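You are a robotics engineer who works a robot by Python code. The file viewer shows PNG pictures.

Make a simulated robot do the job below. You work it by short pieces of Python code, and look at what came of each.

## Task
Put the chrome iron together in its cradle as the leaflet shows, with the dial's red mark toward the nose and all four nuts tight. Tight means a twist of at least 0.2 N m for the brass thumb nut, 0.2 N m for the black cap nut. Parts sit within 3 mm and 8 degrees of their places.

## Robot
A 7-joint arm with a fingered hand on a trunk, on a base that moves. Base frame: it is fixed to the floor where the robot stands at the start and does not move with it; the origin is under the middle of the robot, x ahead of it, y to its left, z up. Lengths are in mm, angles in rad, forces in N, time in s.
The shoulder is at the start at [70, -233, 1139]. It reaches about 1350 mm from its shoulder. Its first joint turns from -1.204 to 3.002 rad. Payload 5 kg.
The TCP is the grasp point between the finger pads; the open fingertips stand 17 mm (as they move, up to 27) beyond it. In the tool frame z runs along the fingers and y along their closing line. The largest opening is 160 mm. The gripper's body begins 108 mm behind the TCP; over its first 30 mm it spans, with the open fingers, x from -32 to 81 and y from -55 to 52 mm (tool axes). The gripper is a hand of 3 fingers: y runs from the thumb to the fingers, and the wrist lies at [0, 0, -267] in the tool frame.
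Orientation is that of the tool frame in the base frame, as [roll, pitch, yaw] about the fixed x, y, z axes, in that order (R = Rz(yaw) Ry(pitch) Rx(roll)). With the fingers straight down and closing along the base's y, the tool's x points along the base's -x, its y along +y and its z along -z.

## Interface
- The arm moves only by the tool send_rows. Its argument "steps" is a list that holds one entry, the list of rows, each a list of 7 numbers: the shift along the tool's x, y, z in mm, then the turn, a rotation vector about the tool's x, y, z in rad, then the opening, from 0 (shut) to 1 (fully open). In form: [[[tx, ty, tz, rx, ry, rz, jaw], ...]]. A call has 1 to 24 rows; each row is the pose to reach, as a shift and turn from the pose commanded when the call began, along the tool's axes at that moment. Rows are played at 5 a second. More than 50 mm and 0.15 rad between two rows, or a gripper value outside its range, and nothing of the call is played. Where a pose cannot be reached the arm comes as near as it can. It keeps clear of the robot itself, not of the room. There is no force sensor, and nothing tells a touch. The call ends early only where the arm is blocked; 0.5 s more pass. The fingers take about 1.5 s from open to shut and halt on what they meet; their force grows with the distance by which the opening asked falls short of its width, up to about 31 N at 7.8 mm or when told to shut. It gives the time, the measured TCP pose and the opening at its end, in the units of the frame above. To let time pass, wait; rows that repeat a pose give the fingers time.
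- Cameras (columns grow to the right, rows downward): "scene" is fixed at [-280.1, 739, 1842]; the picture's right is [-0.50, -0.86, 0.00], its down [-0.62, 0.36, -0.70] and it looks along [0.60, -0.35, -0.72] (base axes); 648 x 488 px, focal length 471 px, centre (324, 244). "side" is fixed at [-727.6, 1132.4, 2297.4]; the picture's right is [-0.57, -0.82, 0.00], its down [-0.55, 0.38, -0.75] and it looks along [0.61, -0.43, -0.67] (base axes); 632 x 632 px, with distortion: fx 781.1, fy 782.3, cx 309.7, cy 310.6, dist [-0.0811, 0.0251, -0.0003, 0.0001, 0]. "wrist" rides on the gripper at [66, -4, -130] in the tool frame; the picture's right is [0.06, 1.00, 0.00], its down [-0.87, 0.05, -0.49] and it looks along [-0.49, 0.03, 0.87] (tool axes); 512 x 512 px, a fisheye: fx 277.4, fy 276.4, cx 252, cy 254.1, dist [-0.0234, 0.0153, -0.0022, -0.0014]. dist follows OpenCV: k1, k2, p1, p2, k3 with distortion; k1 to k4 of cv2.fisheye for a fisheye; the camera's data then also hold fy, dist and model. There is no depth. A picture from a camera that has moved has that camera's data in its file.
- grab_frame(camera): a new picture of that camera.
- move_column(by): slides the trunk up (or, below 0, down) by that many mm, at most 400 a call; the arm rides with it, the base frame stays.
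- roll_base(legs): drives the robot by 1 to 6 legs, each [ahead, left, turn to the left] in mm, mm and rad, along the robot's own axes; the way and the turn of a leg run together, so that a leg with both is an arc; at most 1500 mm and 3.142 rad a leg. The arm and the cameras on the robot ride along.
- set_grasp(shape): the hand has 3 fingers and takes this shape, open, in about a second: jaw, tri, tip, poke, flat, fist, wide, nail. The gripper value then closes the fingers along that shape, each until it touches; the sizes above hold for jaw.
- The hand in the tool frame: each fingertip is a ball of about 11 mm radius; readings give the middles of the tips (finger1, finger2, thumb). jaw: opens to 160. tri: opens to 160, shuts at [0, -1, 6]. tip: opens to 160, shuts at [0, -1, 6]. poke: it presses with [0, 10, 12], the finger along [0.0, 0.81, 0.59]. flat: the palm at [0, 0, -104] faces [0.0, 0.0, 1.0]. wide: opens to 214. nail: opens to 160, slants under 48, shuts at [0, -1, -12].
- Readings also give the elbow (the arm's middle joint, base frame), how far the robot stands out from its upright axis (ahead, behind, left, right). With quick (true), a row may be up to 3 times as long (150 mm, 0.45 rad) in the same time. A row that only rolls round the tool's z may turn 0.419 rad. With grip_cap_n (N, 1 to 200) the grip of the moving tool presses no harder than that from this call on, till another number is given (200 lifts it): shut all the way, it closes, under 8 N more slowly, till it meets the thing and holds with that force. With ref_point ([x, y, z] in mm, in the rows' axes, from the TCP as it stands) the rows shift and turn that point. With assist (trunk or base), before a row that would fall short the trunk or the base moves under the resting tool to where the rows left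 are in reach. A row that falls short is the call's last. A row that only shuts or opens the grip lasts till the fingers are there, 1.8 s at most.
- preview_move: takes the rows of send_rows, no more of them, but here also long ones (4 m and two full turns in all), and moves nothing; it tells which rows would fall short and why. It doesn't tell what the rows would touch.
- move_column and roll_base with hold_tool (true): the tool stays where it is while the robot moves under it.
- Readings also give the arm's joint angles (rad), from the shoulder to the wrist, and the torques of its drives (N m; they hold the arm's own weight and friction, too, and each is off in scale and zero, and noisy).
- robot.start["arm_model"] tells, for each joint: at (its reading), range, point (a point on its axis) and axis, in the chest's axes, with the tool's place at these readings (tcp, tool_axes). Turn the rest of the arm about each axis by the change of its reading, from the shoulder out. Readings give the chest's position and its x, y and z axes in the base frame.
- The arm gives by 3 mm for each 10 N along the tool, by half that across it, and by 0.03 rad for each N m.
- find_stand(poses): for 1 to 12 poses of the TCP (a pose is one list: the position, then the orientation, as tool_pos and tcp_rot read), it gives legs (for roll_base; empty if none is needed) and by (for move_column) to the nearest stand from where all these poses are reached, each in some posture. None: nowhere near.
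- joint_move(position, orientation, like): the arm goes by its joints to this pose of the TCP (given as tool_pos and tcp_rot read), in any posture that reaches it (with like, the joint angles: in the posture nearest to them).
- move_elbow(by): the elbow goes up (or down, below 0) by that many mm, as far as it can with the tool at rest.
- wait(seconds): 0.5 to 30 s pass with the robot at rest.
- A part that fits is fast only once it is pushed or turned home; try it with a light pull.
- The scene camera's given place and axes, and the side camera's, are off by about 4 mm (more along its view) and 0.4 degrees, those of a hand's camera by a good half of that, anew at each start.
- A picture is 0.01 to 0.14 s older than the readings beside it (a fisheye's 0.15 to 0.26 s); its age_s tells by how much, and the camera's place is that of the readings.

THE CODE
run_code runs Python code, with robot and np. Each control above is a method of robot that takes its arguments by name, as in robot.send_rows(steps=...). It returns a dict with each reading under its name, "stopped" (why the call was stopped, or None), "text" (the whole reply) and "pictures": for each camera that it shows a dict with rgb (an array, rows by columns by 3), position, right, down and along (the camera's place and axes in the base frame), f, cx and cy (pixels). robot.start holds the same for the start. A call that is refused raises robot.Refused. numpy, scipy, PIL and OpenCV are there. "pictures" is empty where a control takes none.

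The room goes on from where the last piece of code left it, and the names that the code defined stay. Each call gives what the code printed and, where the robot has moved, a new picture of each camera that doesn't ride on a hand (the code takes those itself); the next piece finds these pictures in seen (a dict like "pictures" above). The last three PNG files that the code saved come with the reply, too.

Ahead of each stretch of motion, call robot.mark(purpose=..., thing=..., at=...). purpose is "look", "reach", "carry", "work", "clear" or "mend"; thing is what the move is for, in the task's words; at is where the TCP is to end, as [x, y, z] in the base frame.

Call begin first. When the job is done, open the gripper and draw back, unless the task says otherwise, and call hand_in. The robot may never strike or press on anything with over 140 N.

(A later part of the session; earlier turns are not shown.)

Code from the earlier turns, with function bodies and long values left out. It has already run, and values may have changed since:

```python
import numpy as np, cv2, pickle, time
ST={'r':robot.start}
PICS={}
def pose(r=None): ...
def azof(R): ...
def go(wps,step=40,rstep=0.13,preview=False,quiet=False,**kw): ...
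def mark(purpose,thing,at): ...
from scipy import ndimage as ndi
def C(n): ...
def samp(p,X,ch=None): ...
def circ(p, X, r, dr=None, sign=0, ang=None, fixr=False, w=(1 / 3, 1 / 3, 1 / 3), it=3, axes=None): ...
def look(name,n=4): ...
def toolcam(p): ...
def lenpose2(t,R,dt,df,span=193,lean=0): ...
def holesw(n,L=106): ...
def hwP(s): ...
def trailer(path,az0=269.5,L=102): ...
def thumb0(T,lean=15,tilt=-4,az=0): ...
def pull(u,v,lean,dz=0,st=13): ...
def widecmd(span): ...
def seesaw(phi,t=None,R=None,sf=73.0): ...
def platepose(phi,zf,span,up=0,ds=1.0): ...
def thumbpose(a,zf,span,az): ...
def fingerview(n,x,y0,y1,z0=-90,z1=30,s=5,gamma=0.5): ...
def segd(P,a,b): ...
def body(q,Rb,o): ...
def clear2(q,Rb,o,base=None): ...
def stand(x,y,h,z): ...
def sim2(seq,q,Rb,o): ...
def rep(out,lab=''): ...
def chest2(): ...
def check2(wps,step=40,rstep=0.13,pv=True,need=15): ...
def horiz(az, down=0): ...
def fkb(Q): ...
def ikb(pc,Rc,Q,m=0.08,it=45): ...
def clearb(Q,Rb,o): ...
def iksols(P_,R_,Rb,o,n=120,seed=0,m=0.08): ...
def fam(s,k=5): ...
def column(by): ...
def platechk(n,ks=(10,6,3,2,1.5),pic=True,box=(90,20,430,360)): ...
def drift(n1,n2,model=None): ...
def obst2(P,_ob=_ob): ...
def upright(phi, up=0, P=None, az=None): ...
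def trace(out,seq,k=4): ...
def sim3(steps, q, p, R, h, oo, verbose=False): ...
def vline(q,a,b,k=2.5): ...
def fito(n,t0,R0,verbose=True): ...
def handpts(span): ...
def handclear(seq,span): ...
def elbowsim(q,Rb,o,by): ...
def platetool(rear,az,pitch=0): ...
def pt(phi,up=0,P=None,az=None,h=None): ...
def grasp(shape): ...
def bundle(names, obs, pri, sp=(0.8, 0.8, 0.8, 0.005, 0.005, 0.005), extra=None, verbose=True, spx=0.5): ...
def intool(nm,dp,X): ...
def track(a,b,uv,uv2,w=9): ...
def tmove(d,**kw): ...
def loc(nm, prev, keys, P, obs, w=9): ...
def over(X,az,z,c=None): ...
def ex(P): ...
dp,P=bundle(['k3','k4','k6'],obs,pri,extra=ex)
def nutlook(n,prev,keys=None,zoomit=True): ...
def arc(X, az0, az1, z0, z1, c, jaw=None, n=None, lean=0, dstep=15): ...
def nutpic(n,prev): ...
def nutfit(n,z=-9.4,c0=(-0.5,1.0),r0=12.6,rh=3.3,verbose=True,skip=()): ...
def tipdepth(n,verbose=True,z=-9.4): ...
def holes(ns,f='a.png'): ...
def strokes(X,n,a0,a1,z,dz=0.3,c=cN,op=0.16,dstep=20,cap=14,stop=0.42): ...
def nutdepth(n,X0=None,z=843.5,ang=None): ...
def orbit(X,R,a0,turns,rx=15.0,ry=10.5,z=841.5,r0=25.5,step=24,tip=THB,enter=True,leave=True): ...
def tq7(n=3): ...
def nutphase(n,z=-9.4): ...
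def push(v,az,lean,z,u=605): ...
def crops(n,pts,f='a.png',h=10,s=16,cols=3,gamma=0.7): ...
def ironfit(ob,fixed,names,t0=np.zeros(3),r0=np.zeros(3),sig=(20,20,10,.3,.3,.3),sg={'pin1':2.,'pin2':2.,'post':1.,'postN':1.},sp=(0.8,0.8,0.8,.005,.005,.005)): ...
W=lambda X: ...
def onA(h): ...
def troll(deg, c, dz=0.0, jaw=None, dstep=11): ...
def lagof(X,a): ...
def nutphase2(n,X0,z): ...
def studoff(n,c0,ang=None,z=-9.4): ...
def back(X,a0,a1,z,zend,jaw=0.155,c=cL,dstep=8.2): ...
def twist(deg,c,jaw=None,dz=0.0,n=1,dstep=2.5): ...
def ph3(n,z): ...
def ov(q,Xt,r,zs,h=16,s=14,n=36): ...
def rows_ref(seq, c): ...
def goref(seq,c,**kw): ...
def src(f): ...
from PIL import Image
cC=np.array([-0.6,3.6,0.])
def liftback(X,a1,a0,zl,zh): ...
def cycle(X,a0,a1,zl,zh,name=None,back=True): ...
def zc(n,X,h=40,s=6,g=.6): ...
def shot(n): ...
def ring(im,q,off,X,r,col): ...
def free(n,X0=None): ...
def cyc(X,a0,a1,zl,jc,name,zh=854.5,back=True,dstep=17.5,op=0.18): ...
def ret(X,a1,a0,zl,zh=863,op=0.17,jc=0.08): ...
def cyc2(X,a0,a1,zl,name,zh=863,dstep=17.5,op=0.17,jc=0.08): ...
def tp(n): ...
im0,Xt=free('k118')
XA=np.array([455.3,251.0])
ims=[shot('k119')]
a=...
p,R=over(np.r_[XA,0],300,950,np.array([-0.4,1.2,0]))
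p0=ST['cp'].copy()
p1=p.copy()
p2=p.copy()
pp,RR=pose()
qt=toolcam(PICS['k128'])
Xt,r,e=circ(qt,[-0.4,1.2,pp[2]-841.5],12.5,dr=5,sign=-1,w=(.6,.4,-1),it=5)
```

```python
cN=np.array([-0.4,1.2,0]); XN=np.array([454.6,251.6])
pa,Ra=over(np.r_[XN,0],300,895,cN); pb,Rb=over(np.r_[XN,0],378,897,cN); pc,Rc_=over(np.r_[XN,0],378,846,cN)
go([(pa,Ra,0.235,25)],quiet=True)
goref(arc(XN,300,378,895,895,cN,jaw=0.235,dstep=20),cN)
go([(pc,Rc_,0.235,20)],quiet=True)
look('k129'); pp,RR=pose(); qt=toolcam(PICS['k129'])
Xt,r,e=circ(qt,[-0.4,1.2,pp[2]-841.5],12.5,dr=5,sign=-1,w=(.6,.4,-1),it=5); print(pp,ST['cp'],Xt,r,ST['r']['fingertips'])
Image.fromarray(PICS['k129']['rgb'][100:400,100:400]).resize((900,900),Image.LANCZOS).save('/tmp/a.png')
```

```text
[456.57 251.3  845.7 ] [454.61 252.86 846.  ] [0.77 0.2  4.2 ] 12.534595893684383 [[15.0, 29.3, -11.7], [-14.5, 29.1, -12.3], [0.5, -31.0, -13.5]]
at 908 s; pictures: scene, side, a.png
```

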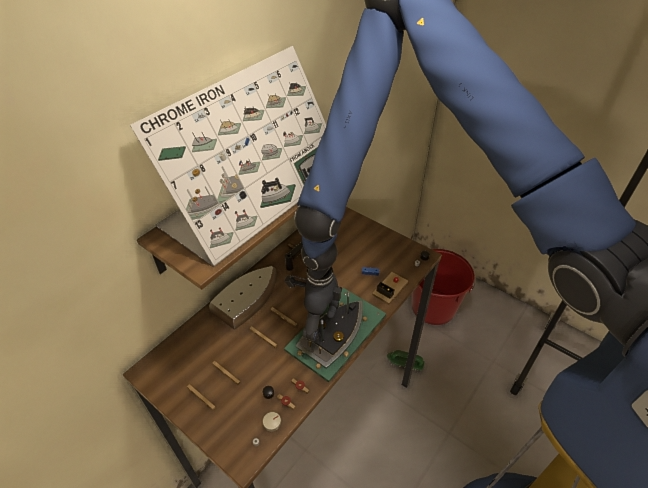

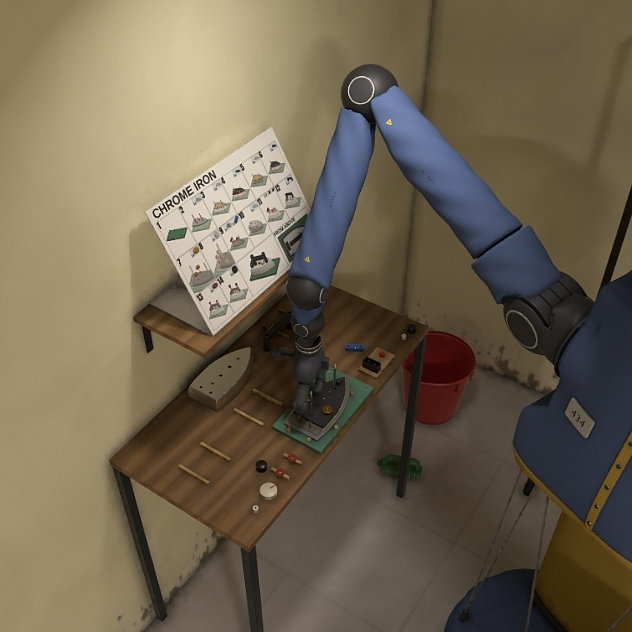

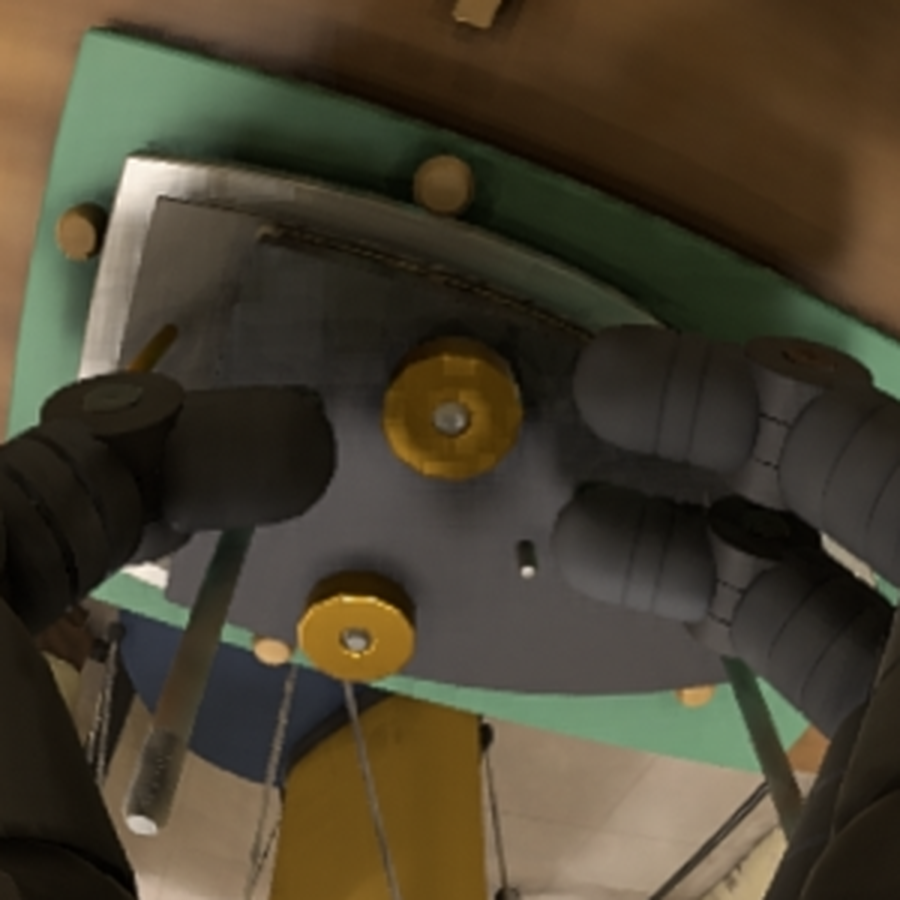

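```python
p=ST['cp']+ST['cR']@np.array([1.0,-0.8,0]); p[2]=831.5
go([(p,ST['cR'],0.2,8)],quiet=True,grip_cap_n=5)
def nshot(n,zn=None):
    look(n,2); r=ST['r']; p,R=pose(); z=p[2]-841.5 if zn is None else zn
    print('--',n,p.round(1),'j7',r['joint torques'][6],r['fingertips'],r['opening'])
    X=ph3(n,z)
    im=np.array(Image.fromarray(PICS[n]['rgb'][205:305,200:300]).resize((450,450),Image.BICUBIC)); im=np.ascontiguousarray((255*(im/255.)**.55).astype(np.uint8)); cv2.putText(im,n,(5,20),0,0.7,(255,255,0),2); return im
ims=[nshot('k130')]
go([(ST['cp'],ST['cR'],0.0)],quiet=True)
ims.append(nshot('k131'))
p=ST['cp'].copy(); p[2]+=5
go([(p,ST['cR'],0.0,2.5)],quiet=True)
ims.append(nshot('k132'))
Image.fromarray(np.hstack(ims)).save('/tmp/a.png')
```

```text
-- k130 [454.8 251.4 832.9] j7 0.47 [[15.0, 25.8, -11.3], [-14.4, 25.8, -11.6], [0.0, -26.5, -14.8]] 31.0
[ 1.43  0.62 -8.6 ] 12.754126274061013
k130 az 18.5 centre [1.45 0.63] apothem 12.64 vertex in tool 21.5 world 27.0 res 0.08 101
-- k131 [455.7 251.6 831.3] j7 0.01 [[14.8, 16.3, -12.4], [-15.4, 13.6, -11.5], [-0.2, -19.8, -12.9]] 11.8
[  0.24   1.84 -10.2 ] 12.574188500777728
k131 az 17.9 centre [0.22 1.75] apothem 12.40 vertex in tool 3.1 world 14.8 res 0.06 90
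-- k132 [455.3 252.5 834.6] j7 0.18 [[15.3, 14.7, -11.9], [-15.6, 8.5, -12.2], [-0.3, -16.0, -13.1]] 4.4
[ 0.    3.56 -6.9 ] 12.7312516029386
k132 az 17.8 centre [0.04 3.4 ] apothem 12.55 vertex in tool 1.1 world 16.7 res 0.10 65
at 913 s; pictures: scene, side, a.png
```

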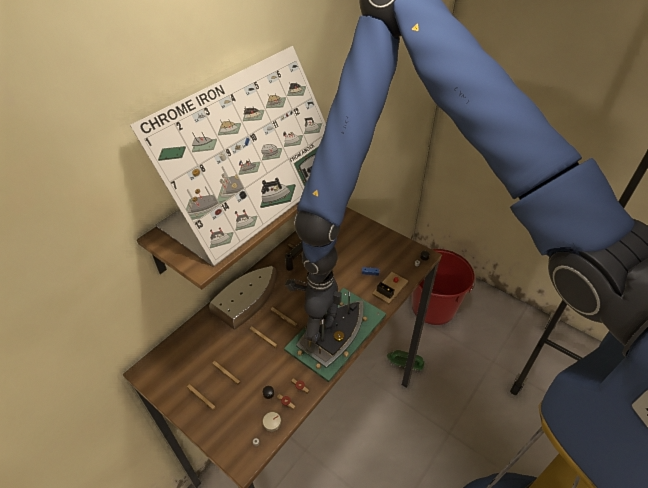

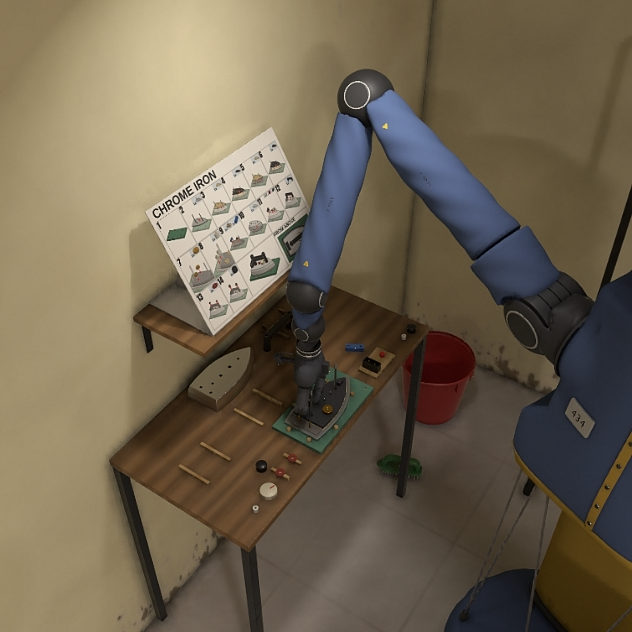

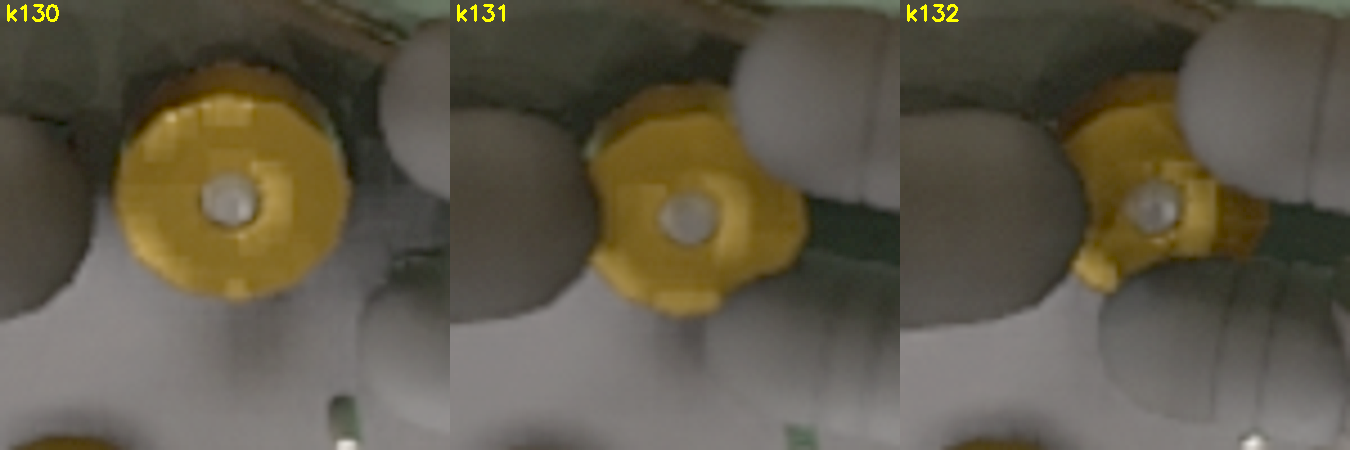

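```python
go([(ST['cp'],ST['cR'],0.2)],quiet=True)
ims=[]
for n in ['k88','k103','k105','k106','k107','k108','k109','k110','k111','k117','k127','k96']:
    p,R=tp(n); qt=toolcam(PICS[n]); z=p[2]-841.3
    Xt,r,e=circ(qt,[-1,2,z],12.5,dr=5,sign=-1,w=(.6,.4,-1),it=5); X=p+R@Xt; q=C(n)
    s=12; g=np.arange(-15,15,1/s); U_,V_=np.meshgrid(g,-g); Y=np.stack([X[0]+U_,X[1]+V_,X[2]+0*U_],-1)
    o=samp(q,Y).astype(float); y=o[...,0]+o[...,1]; m=(np.hypot(U_,V_)<11.3)&(np.hypot(U_,V_)>4.2)
    lo=ndi.gaussian_filter(y*m,20)/np.maximum(ndi.gaussian_filter(m*1.,20),1e-3); d=(y/lo-1)*m
    im=np.clip(128+d*2500,0,255).astype(np.uint8); im=np.ascontiguousarray(np.dstack([im]*3)); cv2.putText(im,n,(5,20),0,0.7,(255,255,0),2); ims.append(im)
Image.fromarray(np.vstack([np.hstack(ims[i:i+4]) for i in (0,4,8)])).save('/tmp/a.png')
```

```text
code365:8: RuntimeWarning: divide by zero encountered in divide
  lo=ndi.gaussian_filter(y*m,20)/np.maximum(ndi.gaussian_filter(m*1.,20),1e-3); d=(y/lo-1)*m
code365:8: RuntimeWarning: invalid value encountered in multiply
  lo=ndi.gaussian_filter(y*m,20)/np.maximum(ndi.gaussian_filter(m*1.,20),1e-3); d=(y/lo-1)*m
code365:9: RuntimeWarning: invalid value encountered in cast
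  im=np.clip(128+d*2500,0,255).astype(np.uint8); im=np.ascontiguousarray(np.dstack([im]*3)); cv2.putText(im,n,(5,20),0,0.7,(255,255,0),2); ims.append(im)
at 914 s; pictures: scene, side, a.png
```

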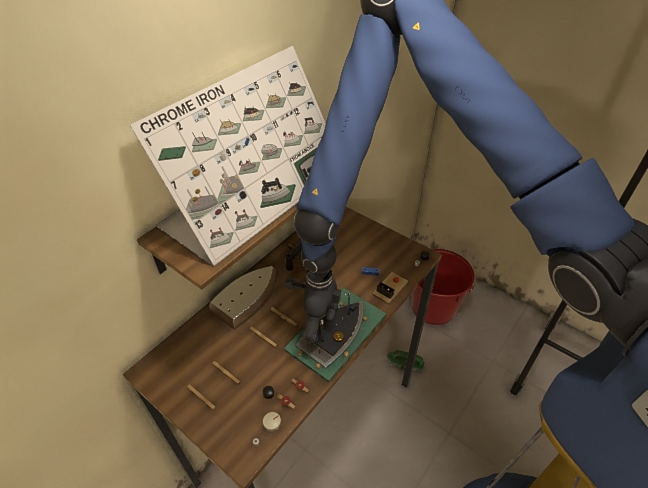

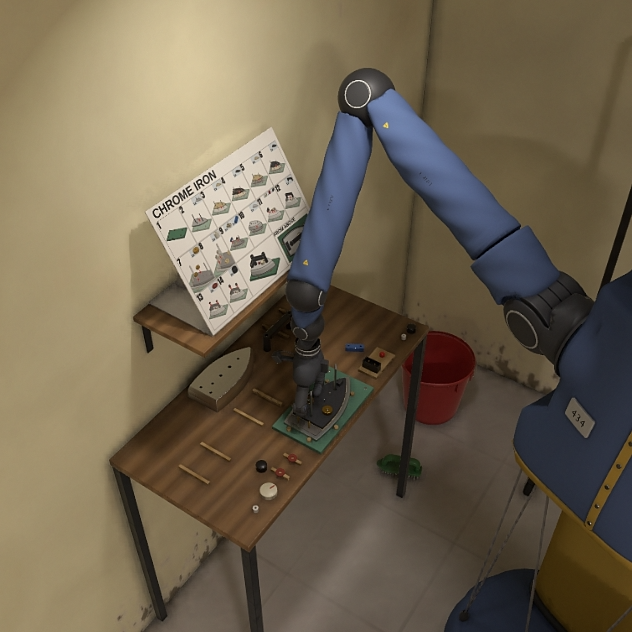

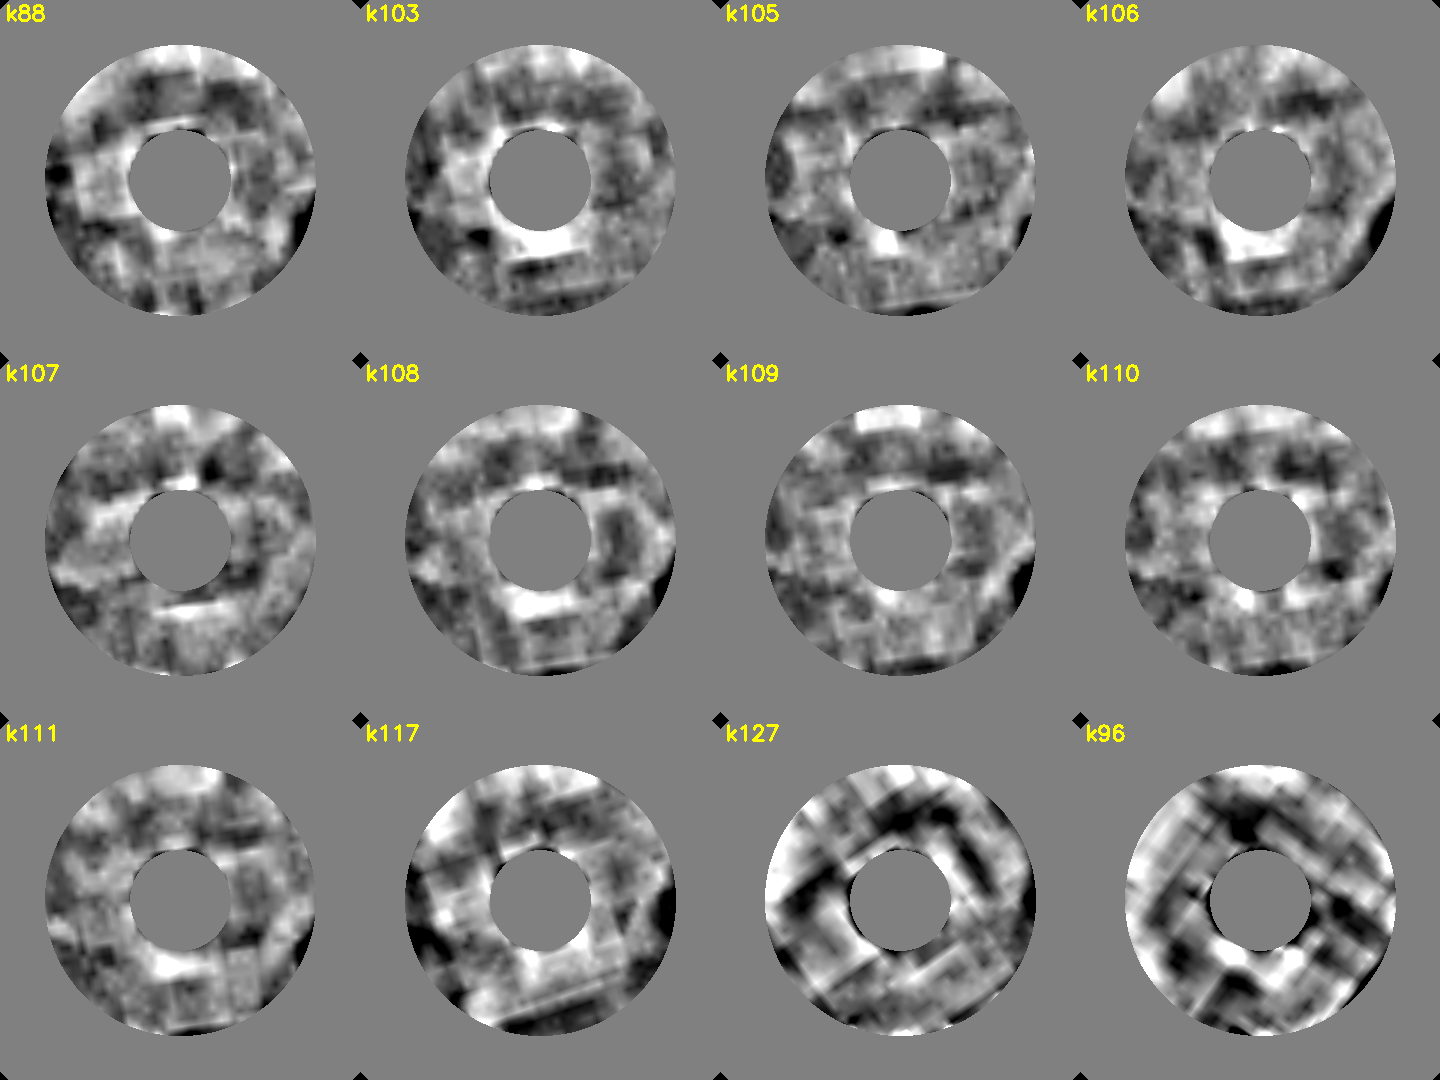

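```python
look('k133',4)
def gauge(n,nm='A'):
    q=C(n); X0=np.r_[P[nm][:2],841.5]
    X,r,e=circ(q,X0,12.5,dr=5,sign=-1,w=(.6,.4,-1),it=5); X,r,e=circ(q,X,12.5,dr=2,sign=-1,w=(.6,.4,-1),it=3)
    k=(X-q['position'])[:2]/(q['position'][2]-841.5); kn=np.linalg.norm(k); e1=k/kn; e2=np.array([-e1[1],e1[0]])
    s=10; g=np.arange(-6,6.01,1/s); A_,B_=np.meshgrid(g,g); Y=np.zeros(A_.shape+(3,)); Y[...,:2]=X[:2]+A_[...,None]*e1+B_[...,None]*e2; Y[...,2]=841.5
    o=samp(q,Y).astype(float); rr=np.hypot(A_,B_); ring_=(rr>4.6)&(rr<5.8)
    b=o[...,2]-np.median(o[...,2][ring_]); w=np.clip(b-0.5*b[rr<1.5].mean(),0,None)*(rr<4.5)
    # grey (non-brass) silhouette
    gy=o[...,2]/np.maximum(o[...,0],1); g0=np.median(gy[ring_]); g1=gy[rr<1.5].mean(); w2=np.clip((gy-g0)/(g1-g0),0,1)*(rr<4.8)
    return (w*A_).sum()/w.sum()/kn,(w*B_).sum()/w.sum(),(w2*A_).sum()/w2.sum()/kn,w2.sum()/s/s,r,kn
for n in ['k34','k36','k39','k40','k42','k44','k46','k49','k50','k53','k54','k58','k88','k89','k90','k96','k103','k104','k105','k106','k107','k108','k109','k110','k111','k117','k127','k128','k129','k130','k133']:
    print(n,'az %.0f'%azof(tp(n)[1]),np.round(gauge(n),2))
print('B')
for n in ['k10','k11','k16','k17','k19','k21','k32','k33','k34','k35','k45','k56','k67','k129']:
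    print(n,'az %.0f'%azof(tp(n)[1]),np.round(gauge(n,'B'),2))
```

```text
k34 az 265 [ 0.01 -0.1  -0.2  20.87 12.97  0.72]
k36 az 313 [ 0.58 -0.03  0.06 22.41 12.64  0.47]
k39 az 296 [ 1.03 -0.05  0.32 22.5  12.63  0.54]
k40 az 322 [ 0.85 -0.02  0.26 22.61 12.67  0.59]
k42 az 324 [ 1.   -0.01  0.36 21.65 12.7   0.54]
k44 az 18 [ 0.47 -0.35  0.16 28.92 12.6   0.54]
k46 az 18 [ 0.05  0.1  -0.14 28.83 12.52  0.55]
k49 az 344 [ 0.78  0.03  0.27 23.04 12.67  0.56]
k50 az 18 [ 0.64  0.08  0.05 27.28 12.56  0.54]
k53 az 350 [ 0.48  0.2  -0.02 24.71 12.62  0.57]
k54 az 18 [-0.04 -0.1  -0.16 29.56 12.66  0.56]
k58 az 303 [ 1.1   0.12  0.14 23.48 12.6   0.43]
k88 az 275 [ 1.19  0.02 -0.03 26.06 12.69  0.48]
k89 az 345 [ 0.54  0.4  -0.04 22.97 12.55  0.47]
k90 az 345 [ 1.47 -0.16  0.32 23.29 12.42  0.49]
k96 az 321 [ 1.32  0.1   0.43 24.12 12.59  0.51]
k103 az 276 [ 1.22 -0.04  0.05 27.08 12.75  0.48]
k104 az 16 [ 0.92  0.18  0.31 29.61 12.45  0.49]
k105 az 275 [ 1.28 -0.12  0.06 28.54 12.68  0.49]
k106 az 275 [ 1.42 -0.03  0.23 26.31 12.74  0.48]
k107 az 275 [ 0.95 -0.03 -0.08 28.08 12.58  0.5 ]
k108 az 275 [ 1.34  0.15  0.24 28.2  12.73  0.49]
k109 az 275 [ 1.23 -0.03  0.17 25.72 12.63  0.49]
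k110 az 275 [ 1.36 -0.04  0.11 27.7  12.65  0.49]
k111 az 275 [ 0.88 -0.03 -0.15 29.53 12.71  0.49]
k117 az 286 [ 1.27 -0.01  0.21 23.89 12.66  0.48]
k127 az 302 [ 1.03  0.08  0.13 25.6  12.68  0.5 ]
k128 az 300 [ 1.08  0.01  0.2  24.5  12.54  0.52]
k129 az 18 [ 0.19 -0.09  0.05 28.87 12.53  0.49]
k130 az 19 [ 0.53  0.03  0.03 28.55 12.77  0.54]
k133 az 18 [ 0.34 -0.13  0.09 30.   12.58  0.55]
B
k10 az 288 [-1.17 -0.56 -1.63 19.38 13.13  0.57]
k11 az 288 [-2.2  -0.54 -1.6  19.49 12.94  0.58]
k16 az 214 [-0.41  0.05 -0.38 20.44 12.91  0.48]
k17 az 214 [-0.25 -0.01 -0.21 19.32 12.92  0.54]
k19 az 214 [ 0.27  0.02 -0.15 21.11 12.82  0.55]
k21 az 269 [ 1.31 -0.21  0.18 27.51 12.56  0.44]
k32 az 280 [ 3.45  0.11 -1.53 43.25 12.5   0.83]
k33 az 280 [ 1.49 -0.1   0.45 25.74 12.67  1.07]
k34 az 265 [ 1.11 -0.05  0.21 28.44 12.84  0.61]
k35 az 265 [ 0.68  0.19 -0.27 27.82 12.59  0.45]
k45 az 1 [ 1.53  0.01  0.58 26.81 12.62  1.02]
k56 az 350 [ 1.49 -0.01  0.72 23.89 12.7   1.03]
k67 az 15 [ 1.75  0.13  0.8  28.3  12.71  0.88]
k129 az 18 [ 1.16  0.11  0.47 26.08 12.63  0.9 ]
at 915 s; pictures: scene, side
```

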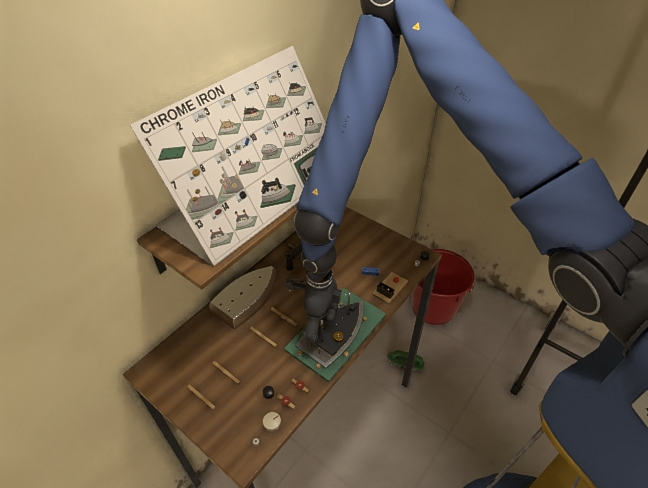

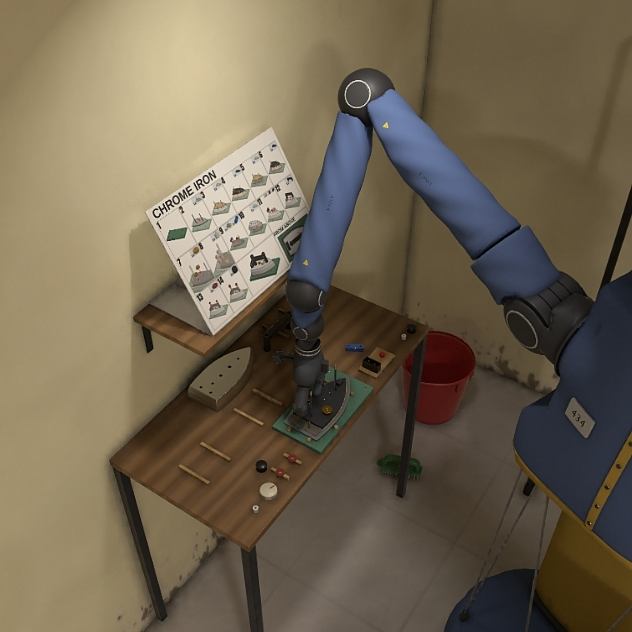

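```python
for n in ['k10','k11','k12','k13','k14','k15','k16','k17','k19','k21','k22','k23','k32','k33','k34','k35','k44','k45','k50','k56','k63','k66','k67','k74','k118','k129','k133']:
    p,R=tp(n); print('az %.0f'%azof(R),end=' ')
    try: nutphase2(n,P['B'],841.8)
    except Exception as e: print(n,e)
nutphase2('k133',P['A'],841.8)
print(robot.start['text'][:3000] if 'text' in robot.start else robot.start.keys())
```

```text
az 288 k10 centre [399.23 253.69] apothem 12.96 world vertex 19.1 180
az 288 k11 centre [399.25 254.  ] apothem 12.79 world vertex 19.1 180
az 290 k12 centre [400.23 254.1 ] apothem 12.92 world vertex 19.3 120
az 215 k13 centre [403.58 252.84] apothem 12.76 world vertex 6.9 107
az 215 k14 centre [400.89 252.42] apothem 11.12 world vertex 1.0 68
az 214 k15 centre [402.15 253.2 ] apothem 12.73 world vertex 18.6 88
az 214 k16 centre [401.63 251.93] apothem 12.74 world vertex 17.1 180
az 214 k17 centre [401.23 250.21] apothem 12.75 world vertex 28.6 180
az 214 k19 centre [400.68 249.92] apothem 12.66 world vertex 29.5 180
az 269 k21 centre [400.72 250.92] apothem 12.41 world vertex 7.5 180
az 290 k22 centre [399.41 250.04] apothem 12.25 world vertex 8.6 95
az 271 k23 centre [401.24 251.83] apothem 10.09 world vertex 9.6 85
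az 280 k32 centre [396.36 253.5 ] apothem 12.16 world vertex 9.6 84
az 280 k33 centre [400.75 251.24] apothem 12.52 world vertex 8.9 180
az 265 k34 centre [400.55 250.49] apothem 12.69 world vertex 11.5 180
az 265 k35 centre [400.88 251.79] apothem 12.42 world vertex 2.7 180
az 18 k44 centre [400.17 251.52] apothem 12.54 world vertex 5.4 172
az 1 k45 centre [402.72 251.12] apothem 12.44 world vertex 4.6 180
az 18 k50 centre [401.06 251.  ] apothem 12.43 world vertex 5.2 172
az 350 k56 centre [398.27 250.11] apothem 12.51 world vertex 7.1 180
az 18 k63 centre [401.34 251.67] apothem 12.35 world vertex 15.5 180
az 16 k66 centre [399.95 251.68] apothem 12.53 world vertex 17.5 178
az 15 k67 centre [400.36 249.76] apothem 12.56 world vertex 18.8 180
az 16 k74 centre [401.29 250.13] apothem 12.50 world vertex 15.0 180
az 12 k118 centre [401.83 251.62] apothem 12.48 world vertex 1.4 180
az 18 k129 centre [401.17 251.53] apothem 12.49 world vertex 5.2 180
az 18 k133 centre [400.46 253.46] apothem 12.53 world vertex 0.9 180
k133 centre [456.97 252.12] apothem 12.42 world vertex 15.2 180
clock: 0.0
tool_pos: [723.1, -571.0, 1173.7]
tcp_rot: [3.141, -0.001, 3.14]
opening: 159.9
shape: jaw
fingertips: [[15.3, 89.3, 7.2], [-14.7, 90.4, 6.9], [-1.0, -91.8, 4.8]]
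joint angles: [-0.349, 2.562, 0.18, 1.552, -1.187, 0.908, 0.452]
joint torques: [36.75, 25.84, 10.64, -13.88, 0.0, 0.01, 0.09]
elbow: [263.9, -534.3, 1569.0]
trunk travel left (down, up): [-529.0, 411.0]
robot x, y, heading: [-0.5, 1.3, -0.0]
stands out: [780.0, 280.0, 280.0, 677.0]
chest position: [3.8, -5.7, 1138.6]
chest axes: [[1.0, 0.0, -0.0035], [0.0, 1.0, 0.0048], [0.0035, -0.0048, 1.0]]
at 915 s; pictures: none, as the robot has not moved
```

```python
im=nshot('k133')
p,R=pose(); qt=toolcam(PICS['k133']); Xt,r,e=circ(qt,[0,1,p[2]-841.5],12.5,dr=4,sign=-1,w=(.6,.4,-1),it=5)
cN=np.array([-0.2,1.8,0]); XN=(ST['cp']+ST['cR']@np.r_[Xt[:2],0])[:2]; print(Xt,XN)
mark('work','brass thumb nut (far)',[XN[0],XN[1],831])
goref(arc(XN,378,378,836.5,830.5,cN,jaw=0.19,n=1),cN)
go([(ST['cp'],ST['cR'],0.0)],quiet=True,grip_cap_n=6)
ims=[im,nshot('k134')]
a=378
for i,b in enumerate([372,366,360,354,348,342]):
    r=goref(arc(XN,a,b,830.5,830.5,cN,jaw=0.0,dstep=6),cN); a=b; print('j7 at end',r['joint torques'][6])
    ims.append(nshot('k%d'%(135+i)))
Image.fromarray(np.vstack([np.hstack(ims[:4]),np.hstack(ims[4:])])).save('/tmp/a.png')
```

```text
-- k133 [457.7 253.  835.6] j7 0.24 [[14.9, 27.2, -11.7], [-15.3, 27.8, -12.0], [-0.4, -27.8, -12.4]] 33.2
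[-1.14  0.68 -5.9 ] 12.58719119774166
k133 az 18.0 centre [-1.13  0.67] apothem 12.47 vertex in tool 2.8 world 15.2 res 0.07 101
[-1.09  0.64 -5.9 ] [454.47 252.99]
-- k134 [456.4 253.1 831.2] j7 0.19 [[14.8, 12.3, -11.2], [-13.9, 13.0, -11.5], [-0.6, -18.0, -12.9]] 7.1
[ -0.1    2.14 -10.3 ] 12.498496796683556
k134 az 17.9 centre [-0.06  2.16] apothem 12.40 vertex in tool 7.0 world 10.8 res 0.05 78
j7 at end 0.15
-- k135 [456.2 252.9 831.5] j7 0.13 [[15.0, 11.8, -11.3], [-15.0, 12.0, -11.2], [-0.9, -16.8, -14.7]] 6.8
[  0.21   3.33 -10.  ] 12.423132567783524
k135 az 12.0 centre [0.23 3.27] apothem 12.30 vertex in tool 3.4 world 8.6 res 0.09 62
j7 at end 0.02
-- k136 [456.6 253.9 831. ] j7 0.09 [[14.8, 9.3, -12.4], [-15.2, 12.2, -11.2], [0.1, -16.4, -14.5]] 6.4
[ -1.31   3.51 -10.5 ] 12.47795413634133
k136 az 5.4 centre [-1.28  3.52] apothem 12.36 vertex in tool 10.7 world 24.8 res 0.09 63
j7 at end -0.2
-- k137 [457.7 253.7 830.4] j7 -0.16 [[14.8, 7.6, -12.5], [-15.2, 12.9, -12.1], [0.1, -16.4, -14.5]] 5.4
[ -1.19   4.29 -11.1 ] 12.450107983614924
k137 az 359.5 centre [-1.19  4.4 ] apothem 12.36 vertex in tool 15.1 world 14.4 res 0.07 58
j7 at end 0.14
-- k138 [458.5 253.2 830.6] j7 0.17 [[14.8, 7.6, -12.5], [-15.5, 12.7, -10.8], [0.1, -17.2, -13.3]] 5.4
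[ -1.56   4.08 -10.9 ] 12.482636753351734
k138 az 354.0 centre [-1.55  4.09] apothem 12.37 vertex in tool 13.2 world 10.8 res 0.08 57
j7 at end 0.49
-- k139 [458.6 254.4 831.4] j7 0.36 [[14.8, 7.6, -12.5], [-15.1, 13.3, -10.7], [-0.2, -15.6, -14.0]] 5.3
[ -1.49   4.12 -10.1 ] 12.490565309842367
k139 az 348.4 centre [-1.49  4.14] apothem 12.38 vertex in tool 9.2 world 9.2 res 0.08 57
j7 at end 0.74
-- k140 [460.5 252.5 832.4] j7 0.84 [[14.3, 6.1, -13.2], [-15.2, 14.6, -11.3], [-0.7, -17.5, -13.8]] 5.5
[-2.38  3.33 -9.1 ] 12.44373380547624
k140 az 343.0 centre [-2.28  3.27] apothem 12.38 vertex in tool 4.7 world 8.3 res 0.09 57
at 928 s; pictures: scene, side, a.png
```

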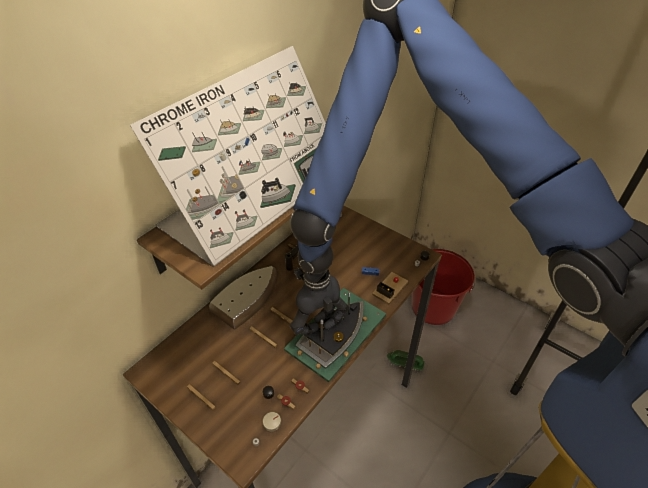

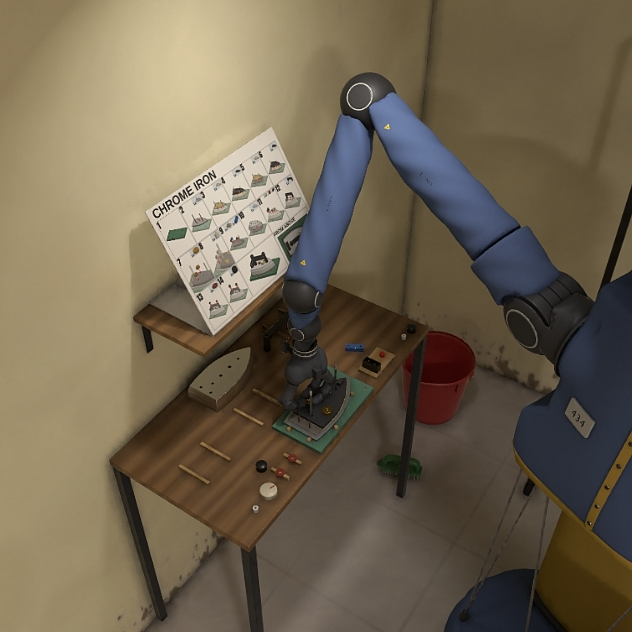

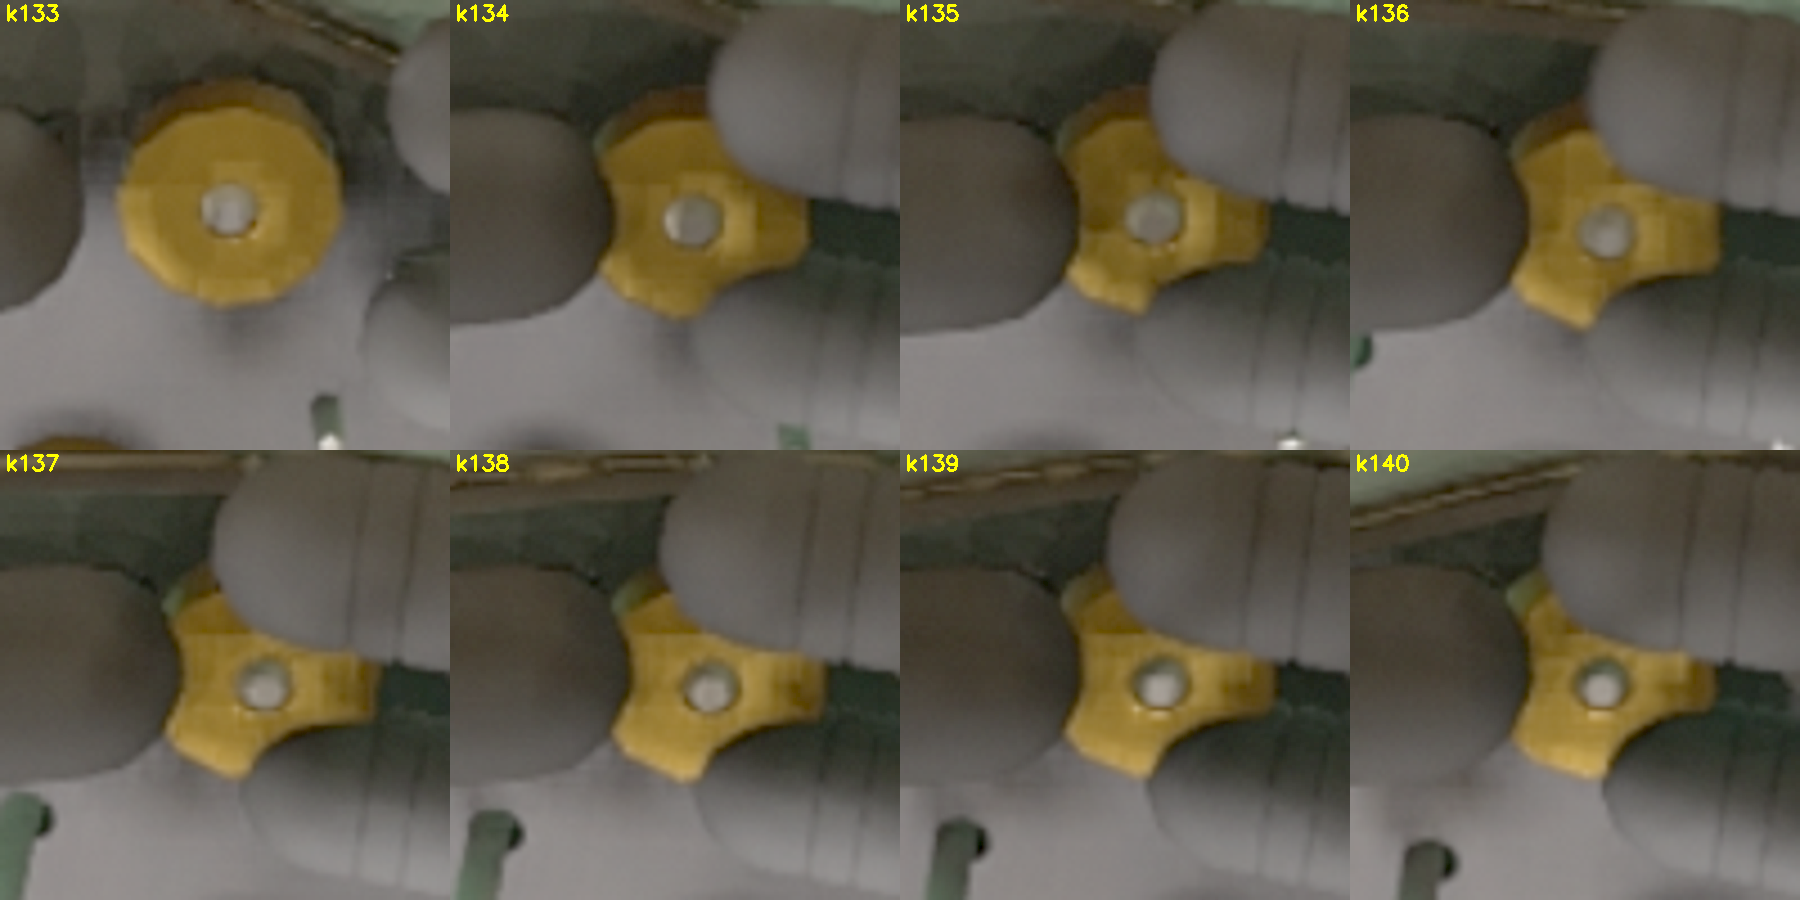

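```python
go([(ST['cp'],ST['cR'],0.17)],quiet=True)
ims=[nshot('k141')]; nutphase2('k141',P['A'],841.8)
r=goref(arc(XN,342,342,830.5,838,cN,jaw=0.17,n=1),cN)
r=goref(arc(XN,342,380,838,838,cN,jaw=0.17,dstep=13),cN); print(r['stopped'],r['joint torques'][6])
ims.append(nshot('k142')); nutphase2('k142',P['A'],841.8)
Image.fromarray(np.hstack(ims)).save('/tmp/a.png')
```

```text
-- k141 [461.9 253.6 830.8] j7 0.68 [[15.0, 24.3, -11.4], [-14.7, 23.2, -12.4], [-0.5, -26.0, -14.3]] 28.0
[ -3.     3.07 -10.7 ] 14.404644456679563
k141 az 342.6 centre [-5.67  2.44] apothem 11.78 vertex in tool 23.8 world 18.8 res 0.03 19
k141 centre [456.61 252.61] apothem 12.43 world vertex 11.5 180
None 0.16
-- k142 [456.  252.9 836.5] j7 0.25 [[15.0, 24.3, -11.4], [-15.3, 23.7, -10.6], [1.2, -24.3, -12.7]] 27.2
[-1.13  0.93 -5.  ] 12.546310516840732
k142 az 19.9 centre [-1.12  0.9 ] apothem 12.42 vertex in tool 5.1 world 14.9 res 0.06 101
k142 centre [455.46 251.77] apothem 12.41 world vertex 14.7 180
at 933 s; pictures: scene, side, a.png
```

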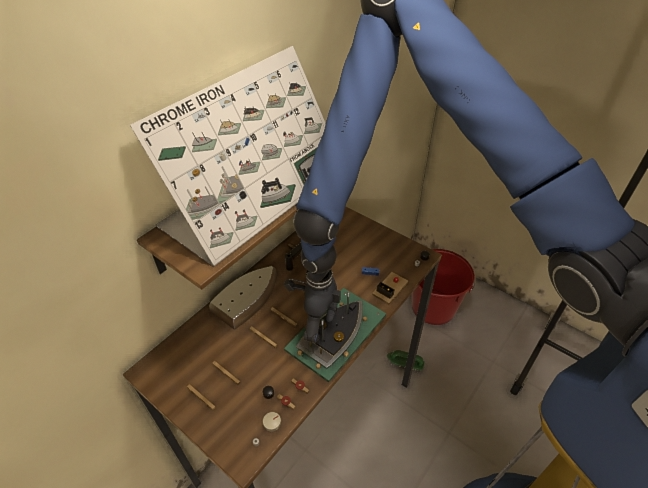

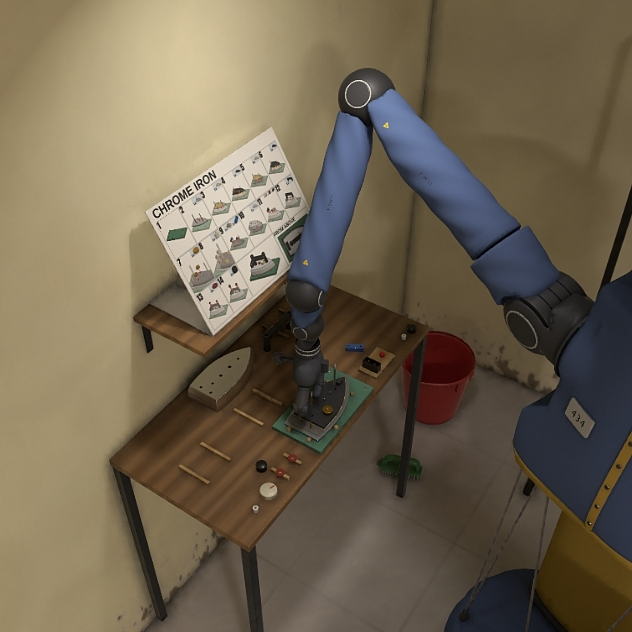

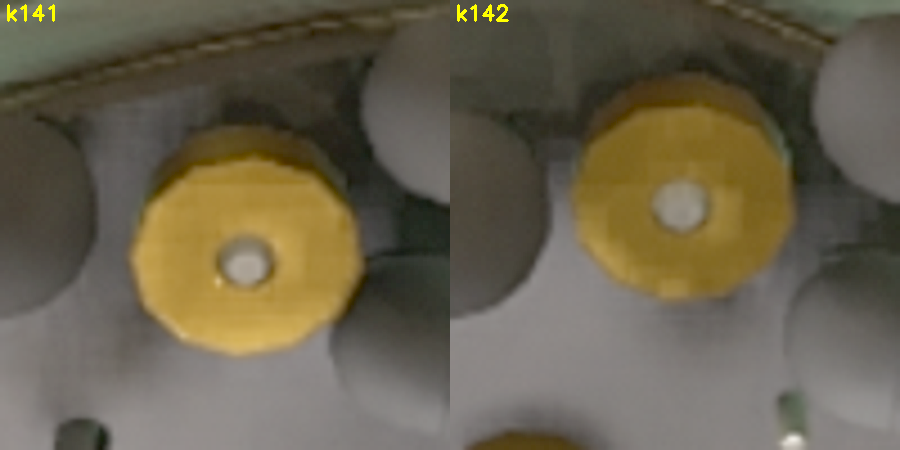

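```python
p,R=pose(); qt=toolcam(PICS['k142']); Xt,r,e=circ(qt,[0,1,p[2]-841.5],12.5,dr=4,sign=-1,w=(.6,.4,-1),it=5)
cN=np.array([-0.3,2.6,0]); XN=(ST['cp']+ST['cR']@np.r_[Xt[:2],0])[:2]; print(Xt,XN)
goref(arc(XN,380,380,838,830,cN,jaw=0.16,n=1),cN)
go([(ST['cp'],ST['cR'],0.0)],quiet=True,grip_cap_n=12)
ims=[nshot('k143')]
a=380
for i,b in enumerate([377,374,371]):
    r=goref(arc(XN,a,b,830,830,cN,jaw=0.0,dstep=6),cN); a=b; print('j7 at end',r['joint torques'][6],'lag %.2f'%((azof(pose()[1])-b+180)%360-180))
    ims.append(nshot('k%d'%(144+i)))
    if r['opening']<1: break
Image.fromarray(np.hstack(ims)).save('/tmp/a.png')
```

```text
[-1.09  0.92 -5.  ] [453.34 253.51]
-- k143 [452.7 252.9 833. ] j7 0.23 [[15.0, 21.9, -11.0], [-15.3, 17.2, -10.1], [0.4, -22.4, -11.9]] 15.8
[ 1.42  2.25 -8.5 ] 12.601921983397544
k143 az 19.8 centre [1.4  2.23] apothem 12.45 vertex in tool 5.5 world 14.3 res 0.07 101
j7 at end 0.79 lag 0.76
-- k144 [453.7 257.  829.9] j7 0.93 [[15.6, 15.0, -12.9], [-14.4, 9.7, -14.4], [0.1, -15.3, -15.8]] 8.3
[  1.03   5.61 -11.6 ] 12.660978926326807
k144 az 17.9 centre [2.49 2.41] apothem 9.28 vertex in tool 28.1 world 19.8 res 0.15 48
j7 at end 0.91 lag 1.53
-- k145 [453.8 257.1 830.3] j7 1.09 [[14.5, 14.2, -11.8], [-15.0, 8.7, -13.4], [0.2, -14.6, -16.2]] 6.4
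[  1.47   5.62 -11.2 ] 12.561586747636772
k145 az 15.5 centre [3.04 2.58] apothem 9.25 vertex in tool 27.4 world 18.1 res 0.09 49
j7 at end 1.13 lag 1.38
-- k146 [454.6 257.6 829.1] j7 0.82 [[15.2, 12.3, -11.7], [-15.0, 8.7, -13.4], [0.3, -14.8, -14.9]] 5.5
[  1.31   5.46 -12.4 ] 12.488355790491415
k146 az 12.0 centre [2.77 2.3 ] apothem 9.15 vertex in tool 0.2 world 11.9 res 0.11 50
at 943 s; pictures: scene, side, a.png
```

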